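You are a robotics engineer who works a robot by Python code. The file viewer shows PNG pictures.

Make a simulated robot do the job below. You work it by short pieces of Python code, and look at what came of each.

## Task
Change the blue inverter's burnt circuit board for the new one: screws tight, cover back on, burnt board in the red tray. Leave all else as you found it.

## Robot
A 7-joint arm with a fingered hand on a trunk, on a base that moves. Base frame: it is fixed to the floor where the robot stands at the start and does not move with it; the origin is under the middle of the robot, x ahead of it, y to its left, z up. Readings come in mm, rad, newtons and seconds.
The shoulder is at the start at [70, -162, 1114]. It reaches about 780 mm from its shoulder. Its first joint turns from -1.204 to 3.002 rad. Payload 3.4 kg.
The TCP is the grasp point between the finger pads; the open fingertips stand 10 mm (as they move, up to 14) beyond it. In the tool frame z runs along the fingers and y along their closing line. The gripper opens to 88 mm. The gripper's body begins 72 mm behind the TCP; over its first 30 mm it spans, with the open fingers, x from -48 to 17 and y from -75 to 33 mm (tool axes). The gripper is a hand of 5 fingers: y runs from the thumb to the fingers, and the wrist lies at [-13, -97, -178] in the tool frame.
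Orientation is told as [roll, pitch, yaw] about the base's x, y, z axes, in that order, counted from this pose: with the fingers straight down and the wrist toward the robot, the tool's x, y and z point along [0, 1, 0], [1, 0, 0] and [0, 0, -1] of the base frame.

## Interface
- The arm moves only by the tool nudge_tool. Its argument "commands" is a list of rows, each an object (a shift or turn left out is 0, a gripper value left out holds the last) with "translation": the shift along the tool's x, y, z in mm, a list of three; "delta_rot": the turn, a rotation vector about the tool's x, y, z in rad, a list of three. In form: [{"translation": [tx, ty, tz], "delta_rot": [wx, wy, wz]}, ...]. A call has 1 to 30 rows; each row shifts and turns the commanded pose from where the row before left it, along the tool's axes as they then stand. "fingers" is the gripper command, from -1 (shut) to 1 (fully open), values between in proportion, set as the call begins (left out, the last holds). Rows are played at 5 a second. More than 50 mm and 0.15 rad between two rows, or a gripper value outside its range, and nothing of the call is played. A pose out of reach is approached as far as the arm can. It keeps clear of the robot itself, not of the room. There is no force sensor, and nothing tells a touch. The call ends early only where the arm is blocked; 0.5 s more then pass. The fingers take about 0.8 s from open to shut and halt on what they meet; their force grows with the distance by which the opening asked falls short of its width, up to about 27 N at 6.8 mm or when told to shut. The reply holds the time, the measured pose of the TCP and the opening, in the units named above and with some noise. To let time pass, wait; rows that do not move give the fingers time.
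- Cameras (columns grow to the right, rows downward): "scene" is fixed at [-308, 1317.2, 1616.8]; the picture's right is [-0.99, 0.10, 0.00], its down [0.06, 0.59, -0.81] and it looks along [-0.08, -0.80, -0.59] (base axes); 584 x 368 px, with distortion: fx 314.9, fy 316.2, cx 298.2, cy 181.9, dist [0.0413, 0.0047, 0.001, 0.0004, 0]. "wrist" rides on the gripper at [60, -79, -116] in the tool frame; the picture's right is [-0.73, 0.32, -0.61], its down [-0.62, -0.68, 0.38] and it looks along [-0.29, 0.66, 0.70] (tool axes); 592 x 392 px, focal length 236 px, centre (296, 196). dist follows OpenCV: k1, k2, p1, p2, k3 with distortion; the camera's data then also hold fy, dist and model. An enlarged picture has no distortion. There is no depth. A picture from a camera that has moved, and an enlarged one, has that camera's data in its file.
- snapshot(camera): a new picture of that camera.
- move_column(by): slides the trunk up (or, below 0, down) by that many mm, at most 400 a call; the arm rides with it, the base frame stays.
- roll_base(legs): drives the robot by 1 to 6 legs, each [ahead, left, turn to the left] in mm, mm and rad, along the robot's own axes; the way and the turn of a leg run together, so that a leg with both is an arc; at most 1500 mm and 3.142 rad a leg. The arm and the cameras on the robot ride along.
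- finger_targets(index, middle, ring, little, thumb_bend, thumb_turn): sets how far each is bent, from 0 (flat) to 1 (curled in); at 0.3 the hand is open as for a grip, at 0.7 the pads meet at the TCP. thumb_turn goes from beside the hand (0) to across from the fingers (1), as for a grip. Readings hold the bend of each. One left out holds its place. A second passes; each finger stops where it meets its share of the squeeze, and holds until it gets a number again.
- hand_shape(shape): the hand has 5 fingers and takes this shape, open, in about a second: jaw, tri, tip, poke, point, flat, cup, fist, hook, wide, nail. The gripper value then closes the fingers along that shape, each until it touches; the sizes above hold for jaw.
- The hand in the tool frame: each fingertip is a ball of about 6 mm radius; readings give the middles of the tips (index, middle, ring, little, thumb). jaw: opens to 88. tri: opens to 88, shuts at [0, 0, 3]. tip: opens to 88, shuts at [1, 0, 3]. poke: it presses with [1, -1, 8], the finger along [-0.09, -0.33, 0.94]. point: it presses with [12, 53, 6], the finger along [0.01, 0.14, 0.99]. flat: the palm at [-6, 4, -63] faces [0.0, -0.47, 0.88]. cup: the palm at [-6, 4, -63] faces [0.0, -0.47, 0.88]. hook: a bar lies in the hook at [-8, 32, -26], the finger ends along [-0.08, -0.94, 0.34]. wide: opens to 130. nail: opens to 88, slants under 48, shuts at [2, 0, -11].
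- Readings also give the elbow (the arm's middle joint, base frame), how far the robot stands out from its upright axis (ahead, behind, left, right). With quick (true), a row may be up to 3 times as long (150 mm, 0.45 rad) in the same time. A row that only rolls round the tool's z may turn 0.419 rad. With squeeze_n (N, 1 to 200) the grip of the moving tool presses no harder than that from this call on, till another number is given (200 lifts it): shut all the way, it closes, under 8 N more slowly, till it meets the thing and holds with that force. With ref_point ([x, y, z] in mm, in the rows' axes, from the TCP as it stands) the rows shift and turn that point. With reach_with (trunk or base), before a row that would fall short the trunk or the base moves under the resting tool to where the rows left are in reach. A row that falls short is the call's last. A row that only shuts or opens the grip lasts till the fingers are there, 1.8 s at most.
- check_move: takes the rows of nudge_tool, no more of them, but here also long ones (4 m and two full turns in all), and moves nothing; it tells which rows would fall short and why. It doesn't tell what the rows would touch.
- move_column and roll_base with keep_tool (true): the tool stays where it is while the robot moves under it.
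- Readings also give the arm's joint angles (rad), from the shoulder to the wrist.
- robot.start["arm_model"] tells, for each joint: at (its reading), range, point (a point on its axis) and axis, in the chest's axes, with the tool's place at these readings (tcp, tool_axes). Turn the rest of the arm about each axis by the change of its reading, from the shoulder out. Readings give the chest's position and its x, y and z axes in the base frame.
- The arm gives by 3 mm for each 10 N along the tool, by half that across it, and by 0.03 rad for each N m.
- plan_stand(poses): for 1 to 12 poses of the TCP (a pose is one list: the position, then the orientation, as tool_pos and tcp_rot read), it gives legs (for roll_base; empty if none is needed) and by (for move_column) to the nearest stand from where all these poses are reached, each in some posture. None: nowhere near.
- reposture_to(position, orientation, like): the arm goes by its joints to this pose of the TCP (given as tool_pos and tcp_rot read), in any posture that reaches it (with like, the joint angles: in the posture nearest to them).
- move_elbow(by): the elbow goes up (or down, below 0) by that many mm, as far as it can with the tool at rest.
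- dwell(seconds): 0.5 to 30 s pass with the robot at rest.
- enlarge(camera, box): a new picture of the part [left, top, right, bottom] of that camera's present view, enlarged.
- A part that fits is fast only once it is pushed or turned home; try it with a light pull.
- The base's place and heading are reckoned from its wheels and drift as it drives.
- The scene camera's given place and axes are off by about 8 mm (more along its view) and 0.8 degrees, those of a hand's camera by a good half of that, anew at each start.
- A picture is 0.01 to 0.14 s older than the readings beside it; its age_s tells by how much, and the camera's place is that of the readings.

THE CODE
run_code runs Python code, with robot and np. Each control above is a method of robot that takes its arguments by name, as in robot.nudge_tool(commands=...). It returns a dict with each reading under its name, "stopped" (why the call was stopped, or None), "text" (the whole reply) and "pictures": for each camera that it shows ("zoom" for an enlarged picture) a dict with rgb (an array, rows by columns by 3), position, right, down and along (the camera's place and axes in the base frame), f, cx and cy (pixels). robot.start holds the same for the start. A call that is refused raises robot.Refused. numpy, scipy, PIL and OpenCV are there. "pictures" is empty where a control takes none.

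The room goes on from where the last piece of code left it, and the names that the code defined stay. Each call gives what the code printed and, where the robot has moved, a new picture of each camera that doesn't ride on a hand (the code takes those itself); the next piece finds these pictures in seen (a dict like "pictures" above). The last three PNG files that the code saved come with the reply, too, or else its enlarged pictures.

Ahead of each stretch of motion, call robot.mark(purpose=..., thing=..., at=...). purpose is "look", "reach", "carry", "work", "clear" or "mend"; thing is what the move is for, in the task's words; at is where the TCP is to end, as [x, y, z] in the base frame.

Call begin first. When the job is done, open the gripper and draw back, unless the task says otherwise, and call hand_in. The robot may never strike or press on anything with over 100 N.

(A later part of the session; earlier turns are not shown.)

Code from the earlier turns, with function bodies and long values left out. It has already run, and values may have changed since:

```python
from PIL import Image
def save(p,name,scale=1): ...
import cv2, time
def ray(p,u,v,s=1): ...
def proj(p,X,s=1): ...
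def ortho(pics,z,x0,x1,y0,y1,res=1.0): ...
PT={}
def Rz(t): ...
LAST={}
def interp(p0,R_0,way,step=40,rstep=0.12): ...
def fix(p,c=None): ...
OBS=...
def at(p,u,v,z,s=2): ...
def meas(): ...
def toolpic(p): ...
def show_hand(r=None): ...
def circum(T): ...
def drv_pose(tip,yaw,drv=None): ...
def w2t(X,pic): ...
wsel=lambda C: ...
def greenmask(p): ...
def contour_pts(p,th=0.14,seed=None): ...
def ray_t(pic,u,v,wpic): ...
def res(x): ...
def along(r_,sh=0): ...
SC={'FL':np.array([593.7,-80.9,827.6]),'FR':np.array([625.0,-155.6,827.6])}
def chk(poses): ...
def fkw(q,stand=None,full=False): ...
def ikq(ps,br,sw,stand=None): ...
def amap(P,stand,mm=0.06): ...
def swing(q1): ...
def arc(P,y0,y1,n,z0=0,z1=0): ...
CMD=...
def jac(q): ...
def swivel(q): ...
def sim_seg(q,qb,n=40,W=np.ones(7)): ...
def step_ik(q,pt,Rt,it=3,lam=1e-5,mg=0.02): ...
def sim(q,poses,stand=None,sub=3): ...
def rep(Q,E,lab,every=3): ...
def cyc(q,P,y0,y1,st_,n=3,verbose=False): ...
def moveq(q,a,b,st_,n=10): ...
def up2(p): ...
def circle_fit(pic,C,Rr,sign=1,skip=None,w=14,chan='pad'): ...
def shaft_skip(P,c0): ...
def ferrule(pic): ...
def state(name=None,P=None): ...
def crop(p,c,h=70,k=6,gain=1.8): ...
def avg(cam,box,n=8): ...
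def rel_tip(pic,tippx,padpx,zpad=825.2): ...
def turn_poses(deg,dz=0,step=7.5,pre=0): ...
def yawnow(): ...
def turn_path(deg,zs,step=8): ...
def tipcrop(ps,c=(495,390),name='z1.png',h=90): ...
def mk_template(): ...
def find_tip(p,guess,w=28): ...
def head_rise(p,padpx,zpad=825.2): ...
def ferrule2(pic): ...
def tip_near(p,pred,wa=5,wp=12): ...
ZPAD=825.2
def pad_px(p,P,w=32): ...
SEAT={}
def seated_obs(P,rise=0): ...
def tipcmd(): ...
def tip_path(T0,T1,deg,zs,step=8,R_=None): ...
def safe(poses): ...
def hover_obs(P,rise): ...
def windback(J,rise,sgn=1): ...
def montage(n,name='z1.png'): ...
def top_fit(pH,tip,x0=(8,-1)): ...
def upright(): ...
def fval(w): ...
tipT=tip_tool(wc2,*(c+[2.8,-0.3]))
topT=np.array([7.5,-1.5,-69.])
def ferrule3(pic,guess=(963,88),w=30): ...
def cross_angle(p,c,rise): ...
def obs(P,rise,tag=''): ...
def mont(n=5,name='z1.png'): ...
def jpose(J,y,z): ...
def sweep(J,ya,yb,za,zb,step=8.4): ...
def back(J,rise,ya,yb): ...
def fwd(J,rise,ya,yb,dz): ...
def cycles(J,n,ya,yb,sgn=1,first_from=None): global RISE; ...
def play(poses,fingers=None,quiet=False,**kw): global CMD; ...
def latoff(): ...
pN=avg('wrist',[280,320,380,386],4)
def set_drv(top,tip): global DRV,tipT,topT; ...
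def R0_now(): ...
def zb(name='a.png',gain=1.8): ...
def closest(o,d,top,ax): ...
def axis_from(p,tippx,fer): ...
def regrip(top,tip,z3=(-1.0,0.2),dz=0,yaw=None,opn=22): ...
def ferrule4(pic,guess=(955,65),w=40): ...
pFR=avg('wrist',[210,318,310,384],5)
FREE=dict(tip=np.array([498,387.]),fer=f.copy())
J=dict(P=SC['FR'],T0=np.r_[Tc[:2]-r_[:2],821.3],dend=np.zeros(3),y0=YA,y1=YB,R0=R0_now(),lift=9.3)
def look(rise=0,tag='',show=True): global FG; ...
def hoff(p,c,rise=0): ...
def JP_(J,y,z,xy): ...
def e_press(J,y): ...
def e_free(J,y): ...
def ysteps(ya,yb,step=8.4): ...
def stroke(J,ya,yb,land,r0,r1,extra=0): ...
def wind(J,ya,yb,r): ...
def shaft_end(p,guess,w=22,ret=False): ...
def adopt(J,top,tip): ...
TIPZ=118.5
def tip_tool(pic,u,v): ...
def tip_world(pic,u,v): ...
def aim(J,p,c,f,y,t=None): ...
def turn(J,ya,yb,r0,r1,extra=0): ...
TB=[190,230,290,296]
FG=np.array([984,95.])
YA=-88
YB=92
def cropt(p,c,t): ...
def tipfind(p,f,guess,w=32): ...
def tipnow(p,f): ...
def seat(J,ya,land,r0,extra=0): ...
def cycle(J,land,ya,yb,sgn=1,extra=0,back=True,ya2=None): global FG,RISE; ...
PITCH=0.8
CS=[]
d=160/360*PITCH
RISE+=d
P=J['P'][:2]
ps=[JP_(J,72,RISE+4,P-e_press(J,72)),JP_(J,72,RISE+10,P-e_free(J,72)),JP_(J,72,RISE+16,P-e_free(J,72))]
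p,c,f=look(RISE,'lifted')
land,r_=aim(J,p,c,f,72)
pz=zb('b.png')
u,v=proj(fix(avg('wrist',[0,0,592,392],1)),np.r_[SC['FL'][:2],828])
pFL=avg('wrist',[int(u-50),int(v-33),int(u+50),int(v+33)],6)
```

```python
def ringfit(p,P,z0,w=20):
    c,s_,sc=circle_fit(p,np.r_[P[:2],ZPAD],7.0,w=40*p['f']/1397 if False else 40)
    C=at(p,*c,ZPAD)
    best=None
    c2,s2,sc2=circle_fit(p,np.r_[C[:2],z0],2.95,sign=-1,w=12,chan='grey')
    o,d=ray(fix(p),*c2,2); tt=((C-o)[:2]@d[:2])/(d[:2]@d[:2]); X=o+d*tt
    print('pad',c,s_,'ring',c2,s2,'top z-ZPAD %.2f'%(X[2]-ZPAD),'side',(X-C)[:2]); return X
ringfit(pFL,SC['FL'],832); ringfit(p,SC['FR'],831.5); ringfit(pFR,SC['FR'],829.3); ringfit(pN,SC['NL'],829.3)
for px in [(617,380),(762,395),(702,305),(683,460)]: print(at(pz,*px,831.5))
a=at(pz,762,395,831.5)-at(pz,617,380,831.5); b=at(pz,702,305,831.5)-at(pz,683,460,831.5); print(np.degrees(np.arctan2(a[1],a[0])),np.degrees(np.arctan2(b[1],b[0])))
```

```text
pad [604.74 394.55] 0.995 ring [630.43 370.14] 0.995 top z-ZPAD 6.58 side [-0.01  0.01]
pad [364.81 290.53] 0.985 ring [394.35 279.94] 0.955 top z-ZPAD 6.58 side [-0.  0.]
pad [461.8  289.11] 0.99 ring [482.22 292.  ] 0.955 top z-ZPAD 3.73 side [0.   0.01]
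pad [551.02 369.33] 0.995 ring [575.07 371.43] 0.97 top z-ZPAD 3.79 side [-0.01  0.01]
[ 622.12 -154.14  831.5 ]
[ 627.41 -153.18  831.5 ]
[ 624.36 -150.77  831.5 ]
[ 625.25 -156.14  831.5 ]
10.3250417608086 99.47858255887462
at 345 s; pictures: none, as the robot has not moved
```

```python
qn=LAST['joint angles']; Ta=tipcmd(); Tb=np.r_[SC['NL'][:2],840]
for yA in (20,-20,-50):
    n=14; ys=np.linspace(72,yA,n+1)[1:]; way=[drv_pose(np.r_[(Ta+(Tb-Ta)*(k+1)/n)[:2],875],y) for k,y in enumerate(ys)]+[drv_pose(Tb,yA)]
    Q,E=sim(qn,way); print('to',yA,Q[-1],E.max())
    ys=np.arange(yA,290,8.); way2=[drv_pose(np.r_[SC['NL'][:2],826],y) for y in ys]
    Q2,E2=sim(Q[-1],way2); rep(Q2,E2,ys,3)
```

```text
to 20 [ 1.72  2.55 -2.29  1.88 -1.93  0.44  2.98] 100.49638602356336
    20 [ 1.54  2.55 -2.27  1.95 -1.76  0.31  2.98] sw -120 m 0.02 dq 0.10 e 78.8
    44 [ 1.48  2.46 -2.29  2.13 -1.77  0.3   2.78] sw -124 m 0.11 dq 0.44 e 0.0
    68 [ 1.58  2.45 -2.24  2.   -1.22  0.6   1.91] sw -116 m 0.12 dq 0.15 e 0.0
    92 [ 1.65  2.38 -2.21  1.88 -1.13  0.91  1.51] sw -111 m 0.19 dq 0.11 e 0.0
   116 [ 1.68  2.26 -2.21  1.8  -1.12  1.13  1.2 ] sw -111 m 0.28 dq 0.09 e 0.0
   140 [ 1.67  2.14 -2.23  1.77 -1.17  1.29  0.94] sw -112 m 0.12 dq 0.08 e 0.0
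   164 [ 1.64  2.04 -2.23  1.78 -1.27  1.39  0.7 ] sw -114 m 0.02 dq 0.08 e 0.0
   188 [ 1.46  1.92 -2.15  1.85 -1.37  1.39  0.47] sw -120 m 0.02 dq 0.06 e 0.0
   212 [ 1.27  1.84 -2.03  1.96 -1.54  1.39  0.29] sw -124 m 0.02 dq 0.07 e 0.0
   236 [ 1.08  1.81 -1.9   2.09 -1.77  1.39  0.13] sw -128 m 0.02 dq 0.09 e 0.0
   260 [ 0.95  1.81 -1.85  2.22 -2.05  1.39 -0.02] sw -131 m 0.02 dq 0.10 e 0.0
   284 [ 0.88  1.83 -1.89  2.33 -2.37  1.37 -0.2 ] sw -137 m 0.04 dq 0.00 e 0.0
to -20 [ 0.17  1.94 -1.66  2.44 -0.15 -1.06  2.76] 6.53532006625361
   -20 [ 0.17  1.89 -1.66  2.4  -0.16 -1.07  2.77] sw -174 m 0.11 dq 0.14 e 0.0
     4 [ 0.13  1.92 -1.75  2.33 -0.59 -0.93  2.72] sw  177 m 0.18 dq 0.15 e 0.0
    28 [ 0.11  1.95 -1.8   2.22 -1.04 -0.79  2.74] sw  173 m 0.26 dq 0.16 e 0.0
    52 [ 0.09  1.96 -1.78  2.09 -1.52 -0.69  2.85] sw  173 m 0.16 dq 0.17 e 0.0
    76 [-0.04  1.95 -1.65  1.96 -1.99 -0.69  2.98] sw  173 m 0.02 dq 0.14 e 0.0
   100 [-0.35  1.95 -1.37  1.85 -2.31 -0.77  2.98] sw  169 m 0.02 dq 0.11 e 0.0
   124 [-0.49  1.97 -1.18  1.78 -2.64 -0.78  2.98] sw  171 m 0.02 dq 0.11 e 0.0
   148 [-0.74  2.04 -0.96  1.77 -2.84 -0.78  2.85] sw  169 m 0.02 dq 0.11 e 0.0
   172 [-1.01  2.2  -0.81  1.8  -2.84 -0.73  2.56] sw  159 m 0.02 dq 0.10 e 0.0
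   196 [-1.13  2.37 -0.78  1.9  -2.84 -0.58  2.26] sw  152 m 0.02 dq 0.11 e 6.0
   220 [-1.13  2.53 -0.82  2.08 -2.84 -0.35  1.94] sw  147 m 0.02 dq 0.12 e 28.1
   244 [-1.13  2.55 -0.58  2.25 -2.84  0.24  1.91] sw  159 m 0.02 dq 1.21 e 68.1
   268 [-1.06  2.34 -0.6   2.26 -2.29  0.53  0.67] sw  165 m 0.09 dq 0.14 e 0.0
to -50 [ 0.07  1.9  -1.38  2.44  0.37 -1.17  2.96] 7.53420219697185
   -50 [ 0.07  1.85 -1.38  2.41  0.35 -1.19  2.97] sw -161 m 0.03 dq 0.14 e 0.0
   -26 [-0.01  1.88 -1.49  2.41 -0.07 -1.11  2.87] sw -174 m 0.10 dq 0.15 e 0.0
    -2 [-0.07  1.91 -1.58  2.36 -0.51 -1.01  2.81] sw  174 m 0.16 dq 0.14 e 0.0
    22 [-0.1   1.93 -1.64  2.25 -0.94 -0.9   2.79] sw  169 m 0.21 dq 0.14 e 0.0
    46 [-0.13  1.94 -1.64  2.12 -1.38 -0.8   2.84] sw  167 m 0.16 dq 0.15 e 0.0
    70 [-0.18  1.95 -1.57  1.99 -1.82 -0.76  2.92] sw  168 m 0.08 dq 0.14 e 0.0
    94 [-0.3   1.95 -1.43  1.87 -2.22 -0.76  2.98] sw  169 m 0.02 dq 0.11 e 0.0
   118 [-0.46  1.97 -1.23  1.8  -2.56 -0.78  2.98] sw  171 m 0.02 dq 0.11 e 0.0
   142 [-0.63  2.01 -1.03  1.76 -2.84 -0.78  2.92] sw  172 m 0.02 dq 0.13 e 0.0
   166 [-0.96  2.16 -0.84  1.79 -2.84 -0.75  2.63] sw  162 m 0.02 dq 0.10 e 0.0
   190 [-1.13  2.33 -0.77  1.86 -2.84 -0.63  2.34] sw  153 m 0.02 dq 0.11 e 0.0
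   214 [-1.13  2.49 -0.81  2.04 -2.84 -0.41  2.02] sw  148 m 0.02 dq 0.11 e 23.6
   238 [-1.13  2.55 -0.83  2.19 -2.84 -0.1   1.67] sw  145 m 0.02 dq 0.38 e 36.5
   262 [-1.07  2.37 -0.61  2.23 -2.17  0.44  0.65] sw  164 m 0.08 dq 0.16 e 0.0
   286 [-1.04  2.26 -0.61  2.34 -2.6   0.76  0.64] sw  167 m 0.11 dq 0.00 e 0.0
at 345 s; pictures: none, as the robot has not moved
```

```python
YA,YB=56,236
Ta=tipcmd(); Tb=np.r_[SC['NL'][:2]-[3.5,-0.5],843.5]
n=12; ps=[]
for k in range(1,n+1):
    u=k/n; h=np.clip((u-0.12)/0.68,0,1); h=h*h*(3-2*h)
    z=np.interp(u,[0,0.09,0.2,0.33,0.62,0.8,0.92,1],[Ta[2],862,880,886,884,864,849,Tb[2]])
    ps.append(drv_pose(np.r_[(Ta+(Tb-Ta)*h)[:2],z],72+(YA-72)*u))
print(np.round([q[0]+q[1]@tipT for q in ps]))
# heat sink footprint on the burnt board, from the new board's layout
def nb2ob(X):
    a=PT['nb_hFL'][:2]; b=PT['nb_hNL'][:2]; A=SC['FL'][:2]; B=SC['NL'][:2]
    th=np.arctan2(*(B-A)[::-1])-np.arctan2(*(b-a)[::-1]); return A+Rz(th)[:2,:2]@(np.array(X)[:2]-a)
print([np.round(nb2ob(PT[k])) for k in ['hs1_FL','hs1_FR','hs1_NR','hs2_FL','hs2_FR','hs2_NR','hs2_NL']])
chk(ps)
```

```text
[[ 621. -154.  861.]
 [ 618. -154.  874.]
 [ 605. -152.  882.]
 [ 584. -149.  886.]
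 [ 556. -146.  885.]
 [ 528. -142.  885.]
 [ 500. -138.  884.]
 [ 478. -135.  879.]
 [ 465. -133.  869.]
 [ 462. -133.  860.]
 [ 462. -133.  849.]
 [ 462. -133.  843.]]
[array([ 564., -100.]), array([ 570., -114.]), array([ 508., -140.]), array([ 582., -148.]), array([ 590., -163.]), array([ 527., -188.]), array([ 521., -175.])]
every row is in reach
at 345 s; pictures: scene
```

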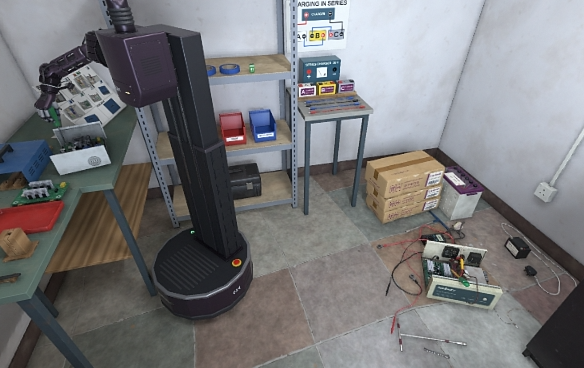

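```python
robot.mark(purpose='reach',thing='near left screw',at=[float(x) for x in ps[-1][0]])
play(ps); JFR=J
J=dict(P=SC['NL'],zp=825.6,lift=13.5,ey=np.array([56,140,236.]),ep=np.array([[4,0.],[4,0],[4,0]]),ef=np.array([[3.5,-0.5],[3.5,-0.5],[3.5,-0.5]]),tipT=tipT.copy(),R0=R0_now())
RISE=0; CS=[]; p,c,f=look(0,'hover'); land,r_=aim(J,p,c,f,YA); Image.fromarray(cropt(p,c,FREE['tip'])).save('a.png'); print(LAST['joint angles'])
chk(turn(J,YA,YB,0,0))
```

```text
t 348.1 errz -10.0 hover yaw 56 pad [384.87 288.72] fer [1015.25  100.5 ] rise -0.05 cross 68 [[5.0, 10.1], [-8.9, 11.1], [2.8, -13.9]]
 tip [424.3  302.93] margin 1.34tip [  2.26   7.44 118.5 ] top [ -5.25  -2.89 -71.07] z3 [-2.31  1.15] t 180.0
  rel [ 0.51 -2.3   7.59] land err [ 3.92 -2.47] ztouch 836.7
[1.365, 2.402, -2.244, 2.075, -1.112, 0.3, 2.004]
every row is in reach
at 348 s; pictures: scene, a.png
```

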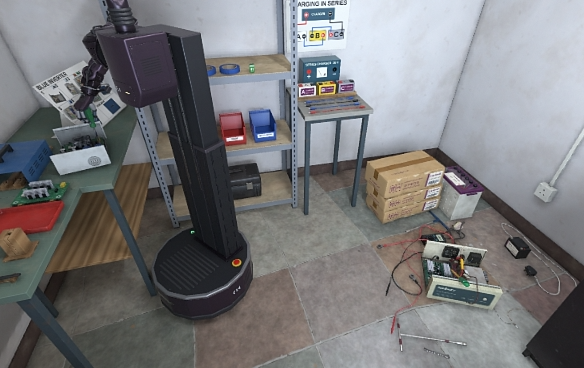

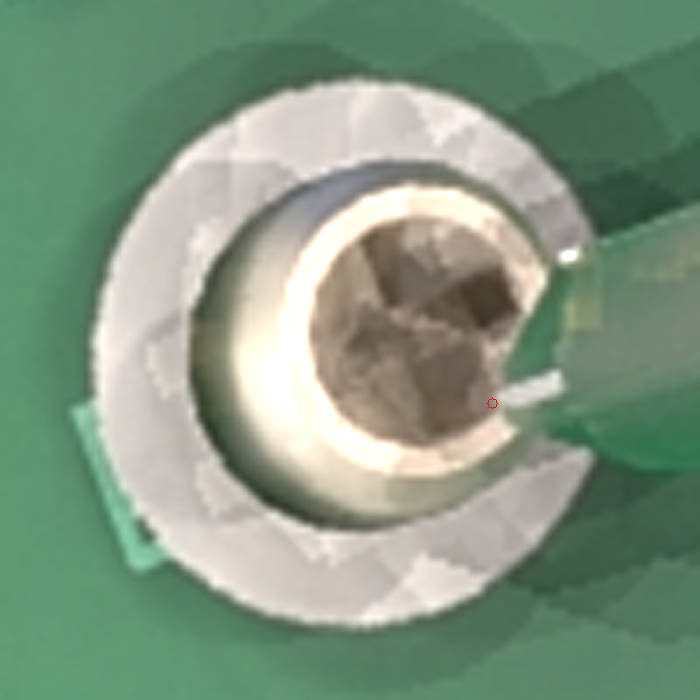

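```python
def ring_rise(p,c,guess):
    C=at(p,*c,ZPAD); c2,s2,sc2=circle_fit(p,np.r_[C[:2],ZPAD+3.75+guess],2.9,sign=-1,w=9,chan='grey')
    o,d=ray(fix(p),*c2,2); tt=((C-o)[:2]@d[:2])/(d[:2]@d[:2]); X=o+d*tt; return X[2]-ZPAD-3.75,np.linalg.norm((X-C)[:2])
def look(rise=0,tag='',show=True):
    global FG
    p=avg('wrist',TB,4); c,_,_=pad_px(p,J['P'],w=45); f=ferrule4(p,guess=FG,w=25); FG=f; hr=head_rise(p,c,ZPAD)[0]-1.8; rr=ring_rise(p,c,rise)
    print(f' {tag} yaw {yawnow():.0f} pad',c,'fer',f,'rise %.2f ring %.2f (%.2f)'%(hr,*rr),'cross %.0f'%cross_angle(p,c,rise),[LAST['fingertips'][i][:2] for i in (0,1,4)]); CS.append(crop(p,c,h=80,k=3.6))
    SEAT.update(pic=p,pad=c,fer=f,hr=hr,rr=rr[0]); return p,c,f
print(ring_rise(p,c,0))
PITCH=0.7; J['zp']=826.5; J['ef']=np.array([[3.9,-2.3],[3.5,-1],[3,-1]]); J['ep']=np.array([[4.2,-1.2],[4,0],[3,0]])
robot.mark(purpose='work',thing='near left screw',at=[float(x) for x in JP_(J,YB,0,J['P'][:2])[0]])
ps=seat(J,YA,land,0,1.0); ps.append(ps[-1]); ps+=turn(J,YA,126,0,0.15,1.0); safe(ps); play(ps); RISE=0.15
p,c,f=look(RISE,'mid'); print('err',(meas()[0]+meas()[1]@J['tipT'])-np.r_[J['P'][:2],826+RISE],'hoff',hoff(p,c),LAST['joint angles']); mont(2)
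```

```text
(np.float64(0.19554165662555079), np.float64(0.03970765151968766))
 t 351.5 errz -1.3 mid yaw 126 pad [421.12 325.62] fer [1018.   116.5] rise -0.60 ring 0.16 (0.07) cross 1 [[4.9, 8.9], [-10.3, 9.9], [3.0, -14.4]]
err [-1.05  1.72 -1.73] hoff [-1.76  0.56] [1.599, 2.19, -2.204, 1.784, -1.08, 1.148, 1.042]
at 352 s; pictures: scene, z1.png
```

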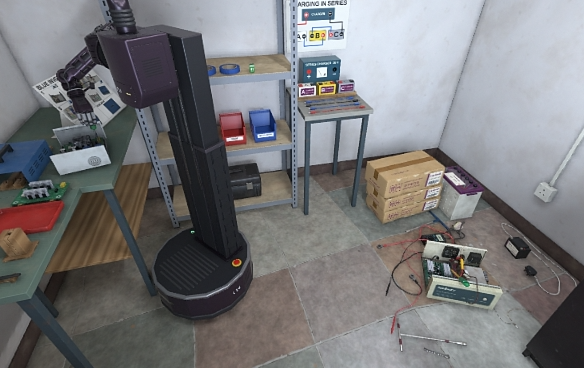

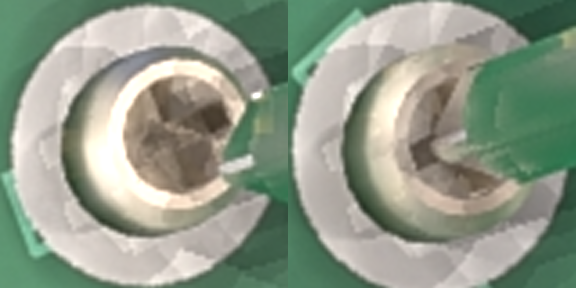

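```python
J['ep']=np.array([[4.2,-1.2],[3.2,0.3],[2.5,0]])
ps=turn(J,126,YB,RISE,0.35,0.5); safe(ps); play(ps); RISE=0.35
p,c,f=look(RISE,'end'); print('err',(meas()[0]+meas()[1]@J['tipT'])-np.r_[J['P'][:2],826+RISE],'hoff',hoff(p,c),LAST['joint angles'])
wind(J,YB,YA,RISE); p,c,f=look(RISE,'back'); land,r_=aim(J,p,c,f,YA); CS[-1]=cv2.resize(cropt(p,c,FREE['tip']),(288,288),interpolation=cv2.INTER_AREA); mont(4); print(LAST['joint angles'])
```

```text
t 354.7 errz -3.1 end yaw -124 pad [423.21 314.76] fer [1020.   105.5] rise -0.10 ring 0.65 (0.03) cross 19 [[4.9, 8.9], [-10.2, 10.1], [3.0, -14.4]]
err [ 2.26 -2.18 -3.1 ] hoff [ 0.22 -0.91] [1.168, 1.826, -1.99, 2.087, -1.81, 1.4, 0.134]
 t 359.8 errz -11.6 back yaw 56 pad [414.18 311.24] fer [1029.5   106.75] rise -0.15 ring 0.36 (0.02) cross 83 [[4.9, 8.9], [-9.3, 10.7], [2.3, -12.4]]
 tip [445.68 308.3 ] margin 0.72tip [  0.38   8.11 118.5 ] top [ -5.48  -3.04 -71.08] z3 [-3.19  1.32] t 180.5
  rel [ 0.79 -0.44  5.03] land err [ 2.67 -2.2 ] ztouch 836.2
[1.138, 2.255, -2.248, 2.073, -0.08, 0.133, 1.066]
at 360 s; pictures: scene, z1.png
```

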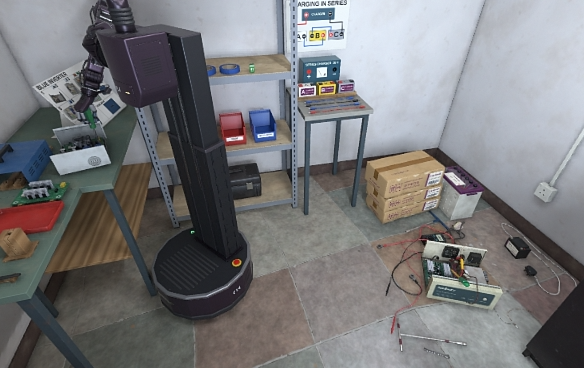

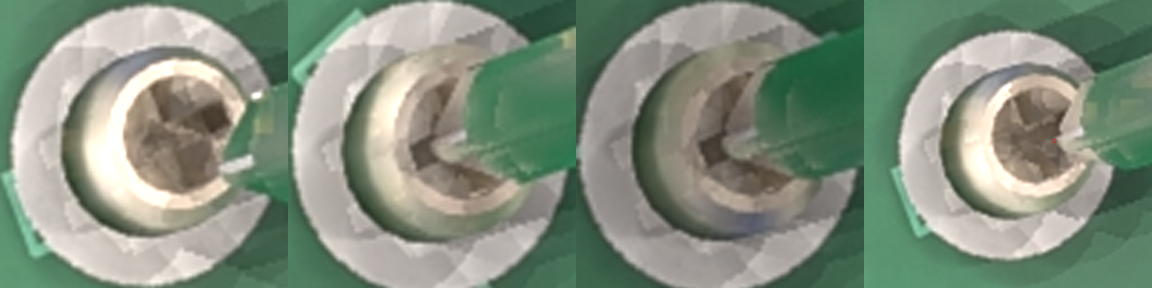

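```python
J['lift']=14.5; J['ef']=np.array([[3.2,-2.2],[3.3,-1],[3,-1]])
def cycles(J,n,land,ya,yb,sgn=1,extra=0):
    for i in range(n):
        land,r_=cycle(J,land,ya,yb,sgn,extra); ft=LAST['fingertips']
        if np.linalg.norm(r_[:2])>5 or abs(ft[4][0])>5.5 or ft[0][0]>8 or LAST['width']<10.5 or FREE['m']<0.05: print('CHECK'); break
    return land,r_
CS=[]; land,r_=cycles(J,3,land,YA,YB); mont(6); print(LAST['joint angles']); show_hand()
```

```text
t 365.6 errz -4.3 end fer [1035.75  110.  ] err [ 2.45 -0.59]
 t 370.8 errz -10.9 RISE 0.70 yaw 56 pad [430.25 321.78] fer [1047.25  115.25] rise 0.20 ring 0.79 (0.04) cross 84 [[4.9, 8.9], [-9.0, 11.3], [2.3, -12.4]]
 tip [474.3  321.05] margin 0.64tip [ -2.43   8.62 118.5 ] top [ -5.36  -2.97 -71.12] z3 [-4.21  1.56] t 181.1
  rel [ 1.54 -0.8   6.15] land err [ 1.98 -1.76] ztouch 836.4
 t 376.6 errz -2.3 end fer [1054.75  119.5 ] err [ 1.19 -1.62]
 t 381.8 errz -10.7 RISE 1.05 yaw 56 pad [446.78 333.12] fer [1057.    117.75] rise 0.65 ring 1.39 (0.00) cross 75 [[4.4, 7.6], [-9.0, 11.5], [3.5, -11.6]]
 tip [487.93 321.8 ] margin 0.71tip [ -3.53   9.25 118.5 ] top [ -5.64  -3.01 -71.09] z3 [-4.81  1.78] t 181.4
  rel [1.57 0.2  5.52] land err [ 3.35 -1.93] ztouch 837.3
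 t 387.6 errz -3.6 end fer [1063.5   119.25] err [ 2.27 -0.43]
 t 392.8 errz -11.9 RISE 1.40 yaw 56 pad [463.45 333.86] fer [1065.5   121.25] rise 0.90 ring 1.50 (0.02) cross 76 [[4.4, 7.6], [-10.1, 10.4], [4.4, -10.3]]
 tip [499.68 325.05] margin 0.77tip [ -4.6    9.61 118.5 ] top [ -5.84  -3.01 -71.08] z3 [-5.36  1.92] t 181.8
  rel [ 0.84 -0.1   6.22] land err [ 2.87 -1.99] ztouch 837.0
[1.1, 2.234, -2.234, 2.068, 0.023, 0.148, 1.0]
 bend [0.7, 0.67, 0.7, 0.69, 0.64, 0.99] tips [[4.4, 7.6, 1.9], [-10.1, 10.4, 1.8], [-23.7, 7.5, -1.0], [-36.3, 9.5, -9.8], [4.4, -10.3, 2.5]] w 12.7
at 393 s; pictures: scene, z1.png
```

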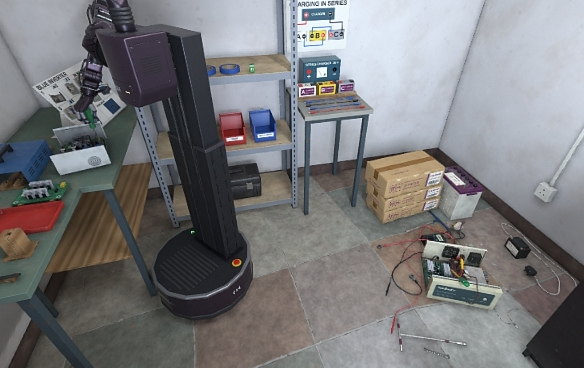

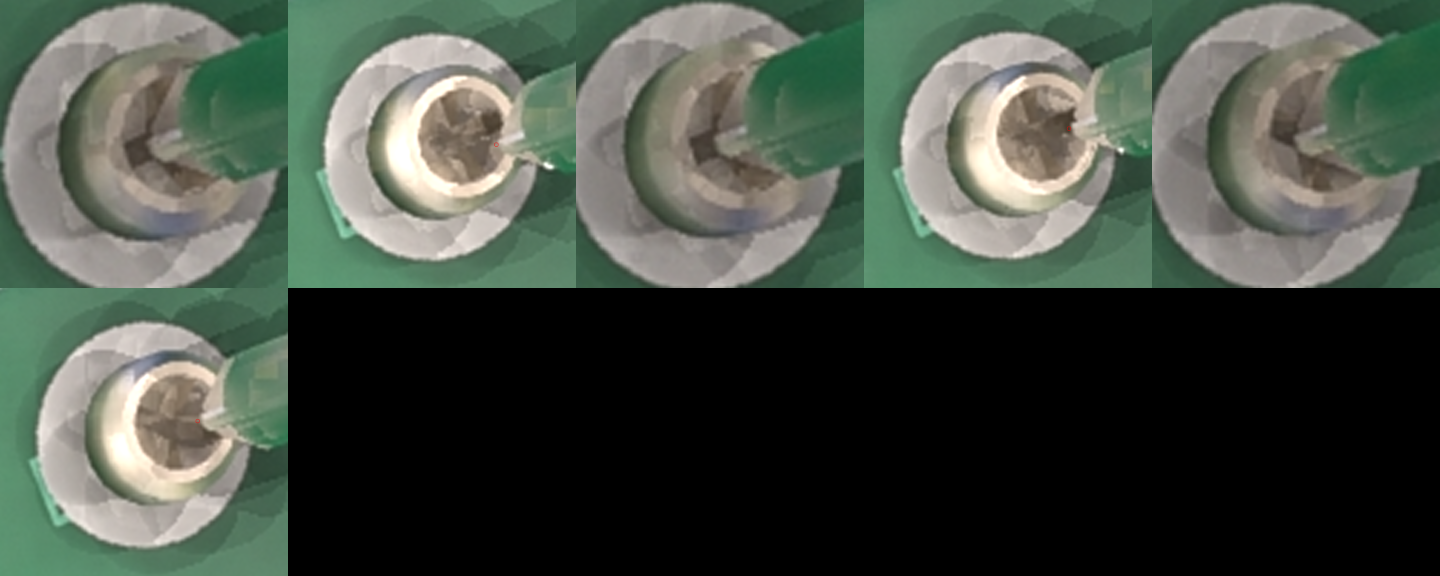

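```python
def square_grip(J,p,c,f,z3=(-0.6,0.6),sq=12,yaw=None):
    """bit seated, palm on the butt: ease the fingers, square the hand, close"""
    global FG
    seatpx=c+np.array([3.2,-1.4])*(0.8+RISE)+[2,0]
    top,tip=axis_from(p,seatpx,f); T=CMD[0]+CMD[1]@tip
    ax=np.array([z3[0]-top[0],z3[1]-top[1],3-top[2]]); ax/=np.linalg.norm(ax)
    set_drv(top,top+ax*(TIPZ-top[2])/ax[2]); Pn=drv_pose(T,yawnow() if yaw is None else yaw); Pn=(T-Pn[1]@tipT,Pn[1])
    p0=(CMD[0].copy(),CMD[1].copy())
    play([p0,p0]+interp(*p0,[Pn],step=5,rstep=0.05),fingers=fval(25),squeeze_n=sq)
    play([Pn],fingers=fval(8),squeeze_n=sq); show_hand()
    FG=proj(toolpic(p),(topT+tipT)/2,2); J['tipT']=tipT.copy()
    p,c,f=look(RISE,'regripped'); seatpx=c+np.array([3.2,-1.4])*(0.8+RISE)+[2,0]
    top,tip=axis_from(p,seatpx,f); adopt(J,top,tip); FREE.update(tip=seatpx,fer=f.copy()); return p,c,f
ps=seat(J,YA,land,RISE,-2); safe(ps); play(ps); CS=[]
p,c,f=look(RISE,'seated'); t=tipnow(p,f); print(t-c)
if np.linalg.norm(t-c-[8,-3])<18:
    p,c,f=square_grip(J,p,c,f,yaw=YA); print(tipcmd()[:2]-(J['P'][:2]-e_press(J,YA)))
mont(2)
```

```text
t 394.3 errz -3.5 seated yaw 56 pad [488.75 337.59] fer [1065.25  128.25] rise 0.85 ring 1.71 (0.02) cross 84 [[4.4, 7.6], [-9.5, 9.1], [4.4, -10.3]]
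 tip [472.3  344.55] margin 0.65[-16.45   6.96]
at 394 s; pictures: scene, z1.png
```

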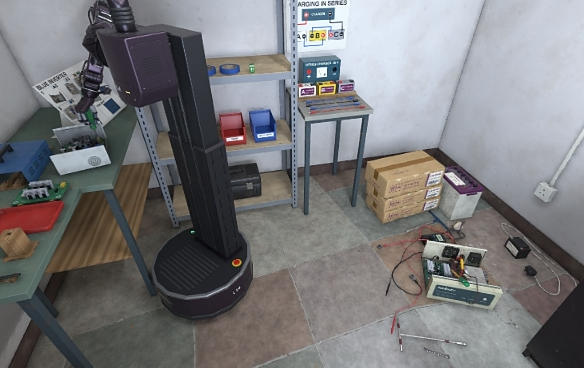

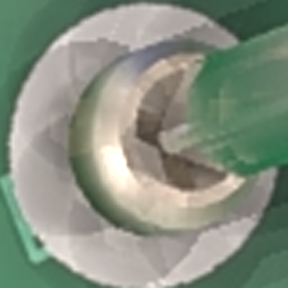

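```python
robot.mark(purpose='mend',thing='green screwdriver',at=[float(x) for x in CMD[0]])
p,c,f=square_grip(J,p,c,f,yaw=YA); print(tipcmd()[:2]-(J['P'][:2]-e_press(J,YA)),tipcmd()[2]-J['zp']-RISE)
robot.mark(purpose='work',thing='near left screw',at=[float(x) for x in JP_(J,YB,0,J['P'][:2])[0]])
P=J['P'][:2]; d=0.35
ps=[JP_(J,YA,RISE-0.5,(tipcmd()[:2]+P-e_press(J,YA))/2)]*2+turn(J,YA,YB,RISE,RISE+d,0.7); safe(ps); play(ps); RISE+=d
p,c,f=look(RISE,'end')
wind(J,YB,YA,RISE); p,c,f=look(RISE,'back'); land,r_=aim(J,p,c,f,YA); CS[-1]=cv2.resize(cropt(p,c,FREE['tip']),(288,288),interpolation=cv2.INTER_AREA); mont(4); show_hand()
```

```text
tip [ -4.9    8.81 118.5 ] top [ -5.91  -3.08 -71.12] z3 [-5.51  1.57] t 181.6
 t 396.0 errz -5.5 t 396.7 errz -5.4 bend [0.61, 0.63, 0.66, 0.66, 0.59, 1.0] tips [[4.7, 15.7, 3.9], [-9.8, 13.8, 3.2], [-23.3, 11.2, -0.1], [-36.3, 12.1, -9.6], [1.7, -17.9, 2.2]] w 19.3
 regripped yaw 56 pad [378.83 278.95] fer [996.3  86.4] rise 0.80 ring 1.60 (0.07) cross 86 [[4.7, 15.7], [-9.8, 13.8], [1.7, -17.9]]
tip [  6.29   7.59 118.5 ] top [ -6.23  -2.92 -70.79] z3 [-1.35  1.18] t 179.7
[ 1.81 -0.65] 2.09034621111457
 t 402.1 errz -3.7 end yaw -124 pad [392.92 275.33] fer [1006.8   80.9] rise 1.20 ring 1.96 (0.00) cross 84 [[5.0, 12.1], [-8.8, 13.7], [2.1, -15.0]]
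 t 407.4 errz -11.5 back yaw 56 pad [364.78 288.02] fer [1014.3    70.15] rise 1.20 ring 2.05 (0.02) cross 74 [[5.4, 12.3], [-9.5, 13.7], [2.2, -14.0]]
 tip [424.87 258.49] margin 1.23tip [  4.34  10.73 118.5 ] top [ -5.5   -2.56 -70.78] z3 [-1.67  2.62] t 180.7
  rel [2.73 1.74 6.39] land err [ 2.28 -2.13] ztouch 837.1
 bend [0.65, 0.64, 0.66, 0.66, 0.61, 1.0] tips [[5.4, 12.3, 2.4], [-9.5, 13.7, 3.3], [-23.3, 11.2, -0.1], [-36.3, 12.1, -9.6], [2.2, -14.0, 1.7]] w 18.4
at 407 s; pictures: scene, z1.png
```

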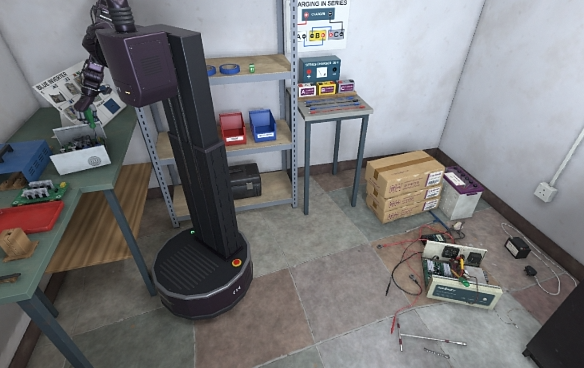

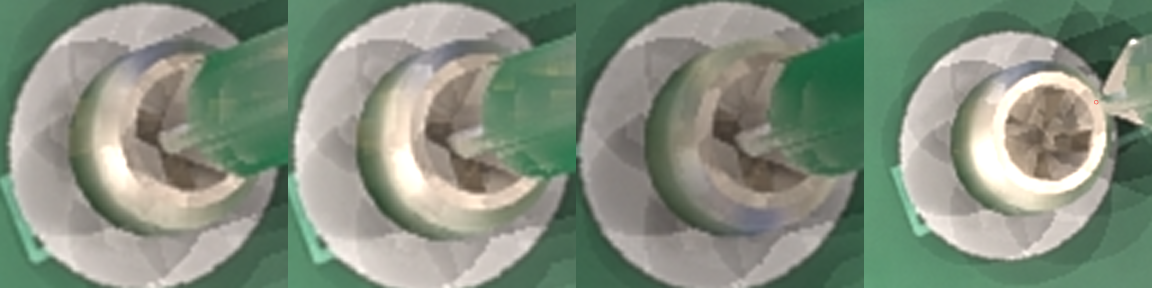

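```python
RISE=1.9; CS=[]; land,r_=cycles(J,2,land,YA,YB,extra=0.7); mont(4); show_hand()
```

```text
t 413.1 errz -2.8 end fer [1024.55   76.15] err [ 2.14 -1.01]
 t 418.3 errz -11.4 RISE 2.25 yaw 56 pad [394.81 272.59] fer [1028.55   82.4 ] rise 1.50 ring 2.34 (0.03) cross 77 [[5.1, 11.8], [-9.8, 14.4], [3.2, -13.3]]
 tip [447.24 268.87] margin 0.85tip [  2.13  11.1  118.5 ] top [ -5.78  -3.1  -70.8 ] z3 [-2.69  2.43] t 181.1
  rel [ 1.65 -0.67  7.69] land err [ 2.65 -1.88] ztouch 836.4
 t 424.1 errz -2.8 end fer [1039.8   83.4] err [ 1.59 -1.82]
 t 429.5 errz -10.6 RISE 2.60 yaw 56 pad [418.73 282.65] fer [1042.3    89.65] rise 1.90 ring 2.70 (0.01) cross 70 [[5.1, 11.8], [-8.8, 14.3], [2.9, -13.1]]
 tip [468.87 277.74] margin 0.96tip [  0.04  11.55 118.5 ] top [ -5.81  -3.19 -70.84] z3 [-3.53  2.56] t 181.5
  rel [ 1.42 -0.56  7.89] land err [ 2.49 -1.91] ztouch 836.6
 bend [0.66, 0.64, 0.66, 0.66, 0.61, 1.0] tips [[5.1, 11.8, 1.9], [-8.8, 14.3, 2.9], [-23.3, 11.2, -0.1], [-36.3, 12.1, -9.6], [2.9, -13.1, 1.1]] w 18.2
at 429 s; pictures: scene, z1.png
```

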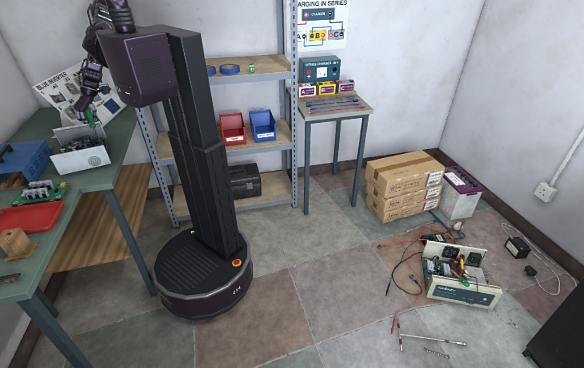

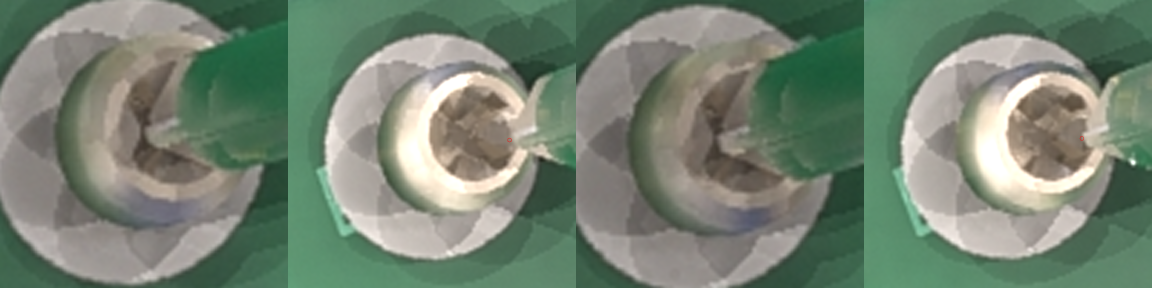

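```python
RISE=2.55; YB2=262
J['ey']=np.array([56,140,236.]); 
ps=seat(J,YA,land,RISE,0.7)+turn(J,YA,YB2,RISE,2.85,0.7); safe(ps); play(ps); RISE=2.83
CS=[]; p,c,f=look(RISE,'end')
P=J['P'][:2]; ps=[JP_(J,YB2,RISE+8,P-e_press(J,YB2)),JP_(J,YB2,RISE+19,P-e_free(J,YB2))]; safe(ps); play(ps)
p,c,f=look(RISE,'lifted'); mont(2); ringfit(p,SC['NL'],831.8); print(LAST['joint angles']); t=tipnow(p,f); top,tip=axis_from(p,t,f); FREE.update(tip=t,fer=f.copy())
```

```text
t 435.8 errz -3.9 end yaw -98 pad [463.97 290.83] fer [1052.3    97.65] rise 2.40 ring 3.23 (0.01) cross 68 [[5.7, 10.4], [-9.2, 14.1], [3.7, -11.5]]
 t 436.6 errz -10.5 lifted yaw -98 pad [399.   271.87] fer [1055.8   99.9] rise 2.45 ring 3.21 (0.00) cross 14 [[5.7, 10.4], [-9.5, 14.0], [3.7, -11.5]]
pad [399.   271.87] 0.99 ring [426.1  262.02] 0.975 top z-ZPAD 6.98 side [-0.  0.]
[0.63, 1.859, -1.585, 2.286, -2.075, 1.295, 0.007]
 tip [486.12 290.12] margin 0.41tip [ -1.89  11.51 118.5 ] top [ -6.15  -3.16 -70.88] z3 [-4.49  2.56] t 181.9
at 437 s; pictures: scene, z1.png
```

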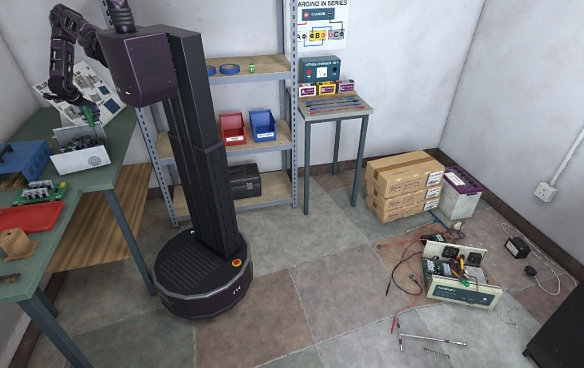

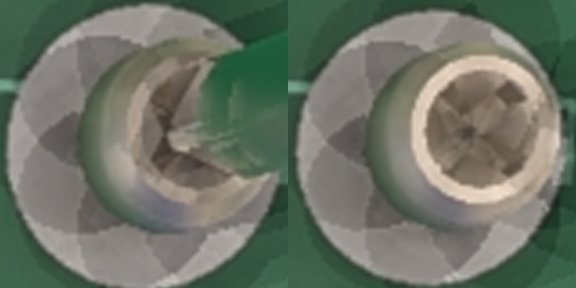

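```python
def zoomhead(name=None):
    p=avg('wrist',TB,2); c,_,_=pad_px(p,J['P'],w=45); u,v=(c+.5)/11.84+TB[:2]; pz=avg('wrist',[int(u-20),int(v-13),int(u+20),int(v+13)],6)
    if name: q=dict(pz); q['rgb']=np.clip(pz['rgb']*1.7,0,255); save(q,name,2)
    return pz,at(p,*c,ZPAD)
def topview(pz,C,z,half=7,res=0.04):
    return ortho([fix(pz)],z,C[0]-half,C[0]+half,C[1]-half,C[1]+half,res)
pz,C=zoomhead(); im0=topview(pz,C,ZPAD+6.8)
adopt(J,top,tip); P=J['P'][:2]
ps=[JP_(J,y,RISE+17,P-e_free(J,y)) for y,u in ysteps(YB2,206)]; safe(ps); play(ps)
p,c,f=look(RISE,'back'); land,r_=aim(J,p,c,f,206)
ps=seat(J,206,land,RISE,0.7); ps.append(ps[-1]); ps+=turn(J,206,252,RISE,RISE,0.7); safe(ps); play(ps)
p,c,f=look(RISE,'end')
ps=[JP_(J,252,RISE+8,P-e_press(J,252)),JP_(J,252,RISE+19,P-e_free(J,252))]; safe(ps); play(ps)
p,c,f=look(RISE,'lifted'); pz,C=zoomhead(); im1=topview(pz,C,ZPAD+6.8)
Image.fromarray(np.clip(np.hstack([im0,im1])*1.7,0,255).astype(np.uint8)).resize((1400,700)).save('a.png'); mont(3)
```

```text
t 438.3 errz -9.6 back yaw -154 pad [427.08 296.99] fer [1058.05   95.4 ] rise 2.45 ring 3.22 (0.05) cross 89 [[5.7, 10.4], [-9.5, 14.0], [3.7, -11.5]]
 tip [487.49 288.37] margin 1.29tip [ -1.91  11.71 118.5 ] top [ -6.13  -2.65 -70.91] z3 [-4.49  2.95] t 182.0
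  rel [-0.78  1.08 11.48] land err [2.58 0.04] ztouch 835.6
 t 441.1 errz -3.6 end yaw -108 pad [480.81 302.63] fer [1062.55  105.9 ] rise 2.50 ring 3.35 (0.00) cross 8 [[5.7, 10.4], [-10.2, 14.0], [3.7, -11.5]]
 t 441.9 errz -9.1 lifted yaw -108 pad [423.86 288.56] fer [1062.55  104.9 ] rise 2.65 ring 3.22 (0.02) cross 80 [[5.7, 10.4], [-9.2, 13.8], [2.9, -11.9]]
at 442 s; pictures: scene, a.png, z1.png
```

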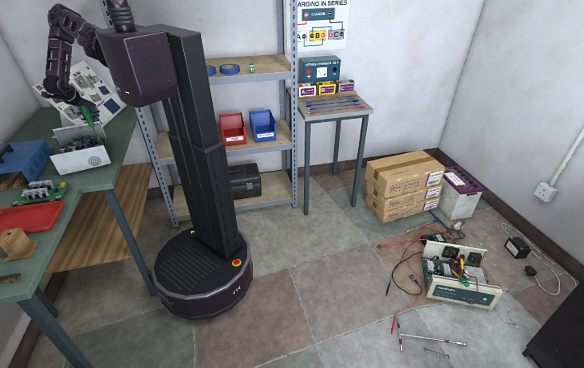

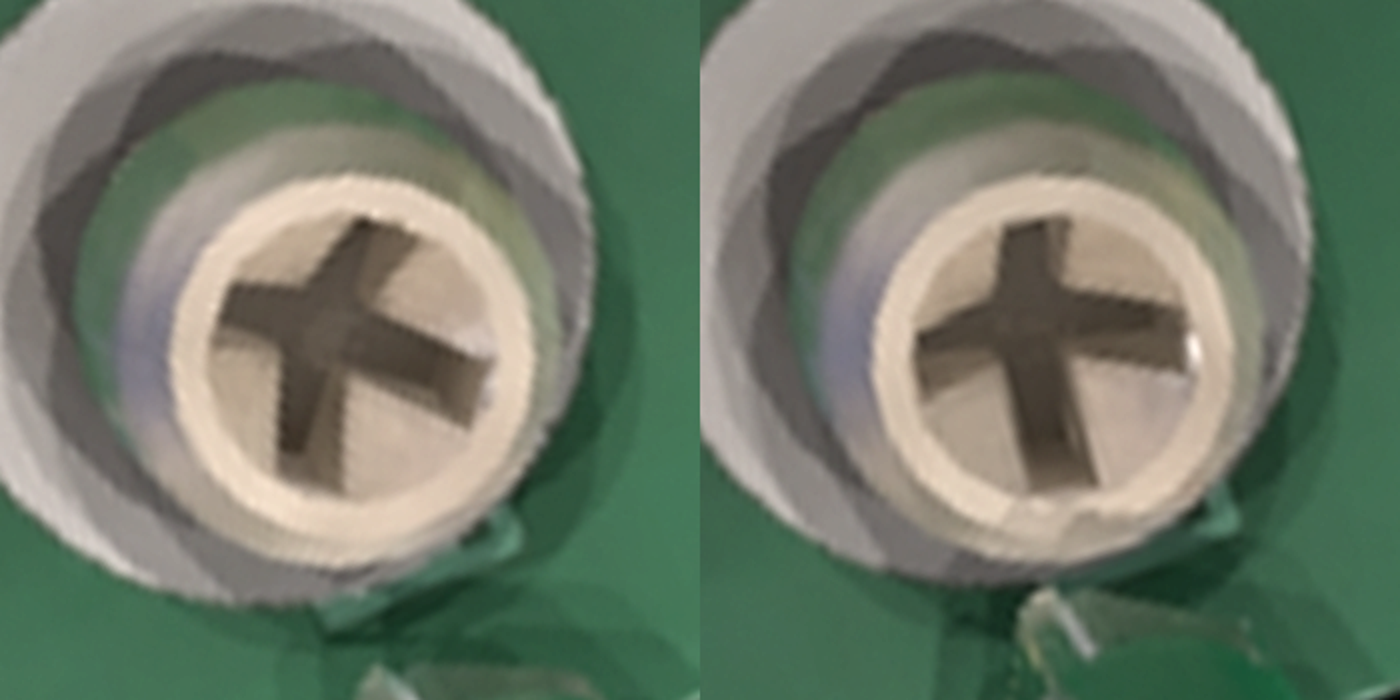

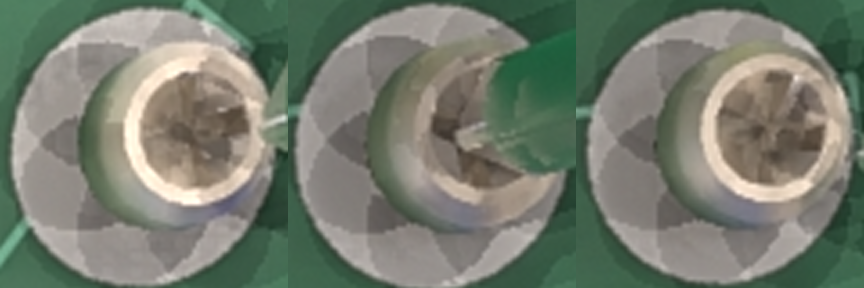

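```python
for o in OBS:
    if o[0]=='ob_sFL': print(o[2:],o[1]['f'])
o=[o for o in OBS if o[0]=='ob_sFL']; ims=[topview(x[1],PT['ob_sFL'],829.0) for x in o]
Image.fromarray(np.clip(np.hstack(ims)*1.5,0,255).astype(np.uint8)).save('b.png')
P=J['P'][:2]; t=tipnow(p,f); FREE.update(tip=t,fer=f.copy())
ps=[JP_(J,y,RISE+16,P-e_free(J,y)) for y,u in ysteps(252,80)]; safe(ps); play(ps)
p,c,f=look(RISE,'back'); land,r_=aim(J,p,c,f,80)
ps=seat(J,80,land,RISE,0.7); ps+=turn(J,80,170-25,RISE,RISE,0.7); safe(ps); play(ps)
p,c,f=look(RISE,'end'); mont(2)
```

```text
(228, 409, 2, 1.5) 1542.0
(470, 327, 2, 1.5) 698.6
(418, 460, 2, 1.5) 1397.3
 tip [498.24 296.62] margin 1.21 t 446.7 errz -9.4 back yaw 80 pad [448.   309.09] fer [1058.3   103.65] rise 2.20 ring 3.13 (0.06) cross 4 [[5.7, 10.4], [-9.2, 13.8], [3.5, -12.0]]
 tip [491.87 294.74] margin 0.95tip [ -2.56  11.46 118.5 ] top [ -6.02  -3.33 -70.89] z3 [-4.67  2.44] t 181.9
  rel [-0.35 -0.33 11.3 ] land err [ 2.32 -1.79] ztouch 834.9
 t 449.7 errz -3.8 end yaw 145 pad [492.55 303.42] fer [1073.05  109.65] rise 2.45 ring 3.75 (0.39) cross 46 [[5.7, 10.4], [-9.6, 14.5], [2.5, -11.9]]
at 450 s; pictures: scene, b.png, z1.png
```

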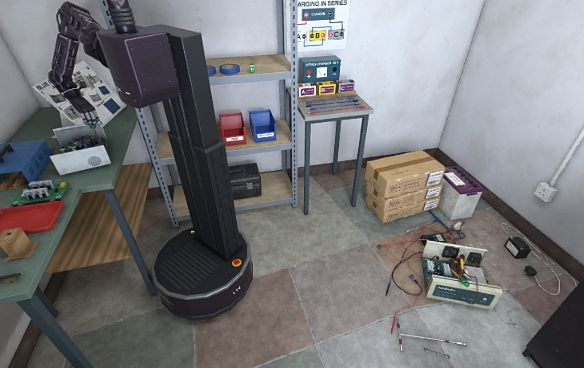

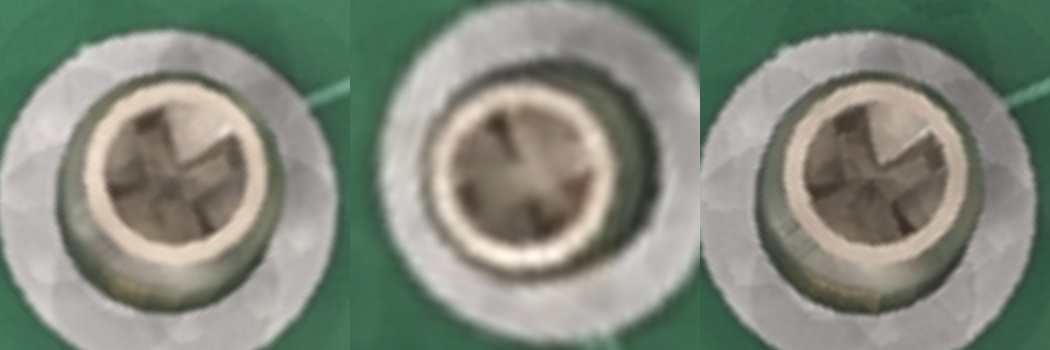

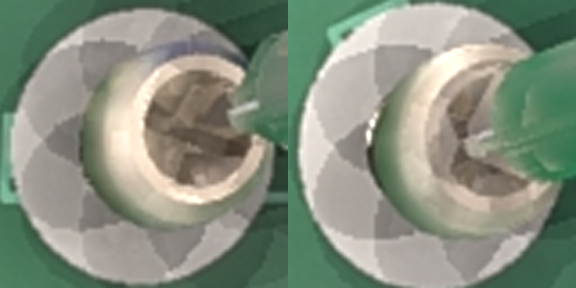

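```python
ps=[JP_(J,145,RISE+7,P-e_press(J,145)),JP_(J,145,RISE+12,P-e_free(J,145)),JP_(J,145,RISE+22,P-e_free(J,145))]; safe(ps); play(ps)
p,c,f=look(RISE,'lifted'); pz,C=zoomhead('a.png'); ringfit(p,SC['NL'],831.8); t=tipnow(p,f); top,tip=axis_from(p,t,f); FREE.update(tip=t,fer=f.copy()); set_drv(top,tip)
w=avg('wrist',[0,0,592,392],3); save(w,'b.png',2); print(LAST['joint angles'])
```

```text
t 450.6 errz -10.0 lifted yaw 145 pad [413.78 317.05] fer [1071.8   107.15] rise 2.75 ring 3.79 (0.32) cross 54 [[5.7, 10.4], [-9.1, 14.1], [2.5, -11.9]]
pad [413.78 317.05] 1.0 ring [445.14 311.39] 0.97 top z-ZPAD 7.56 side [0.31 0.08]
 tip [510.12 299.99] margin 1.76tip [ -4.24  12.01 118.5 ] top [ -6.24  -3.07 -70.89] z3 [-5.46  2.81] t 182.4
[0.806, 1.981, -1.812, 1.829, -0.785, 0.929, 0.641]
at 451 s; pictures: scene, a.png, b.png
```

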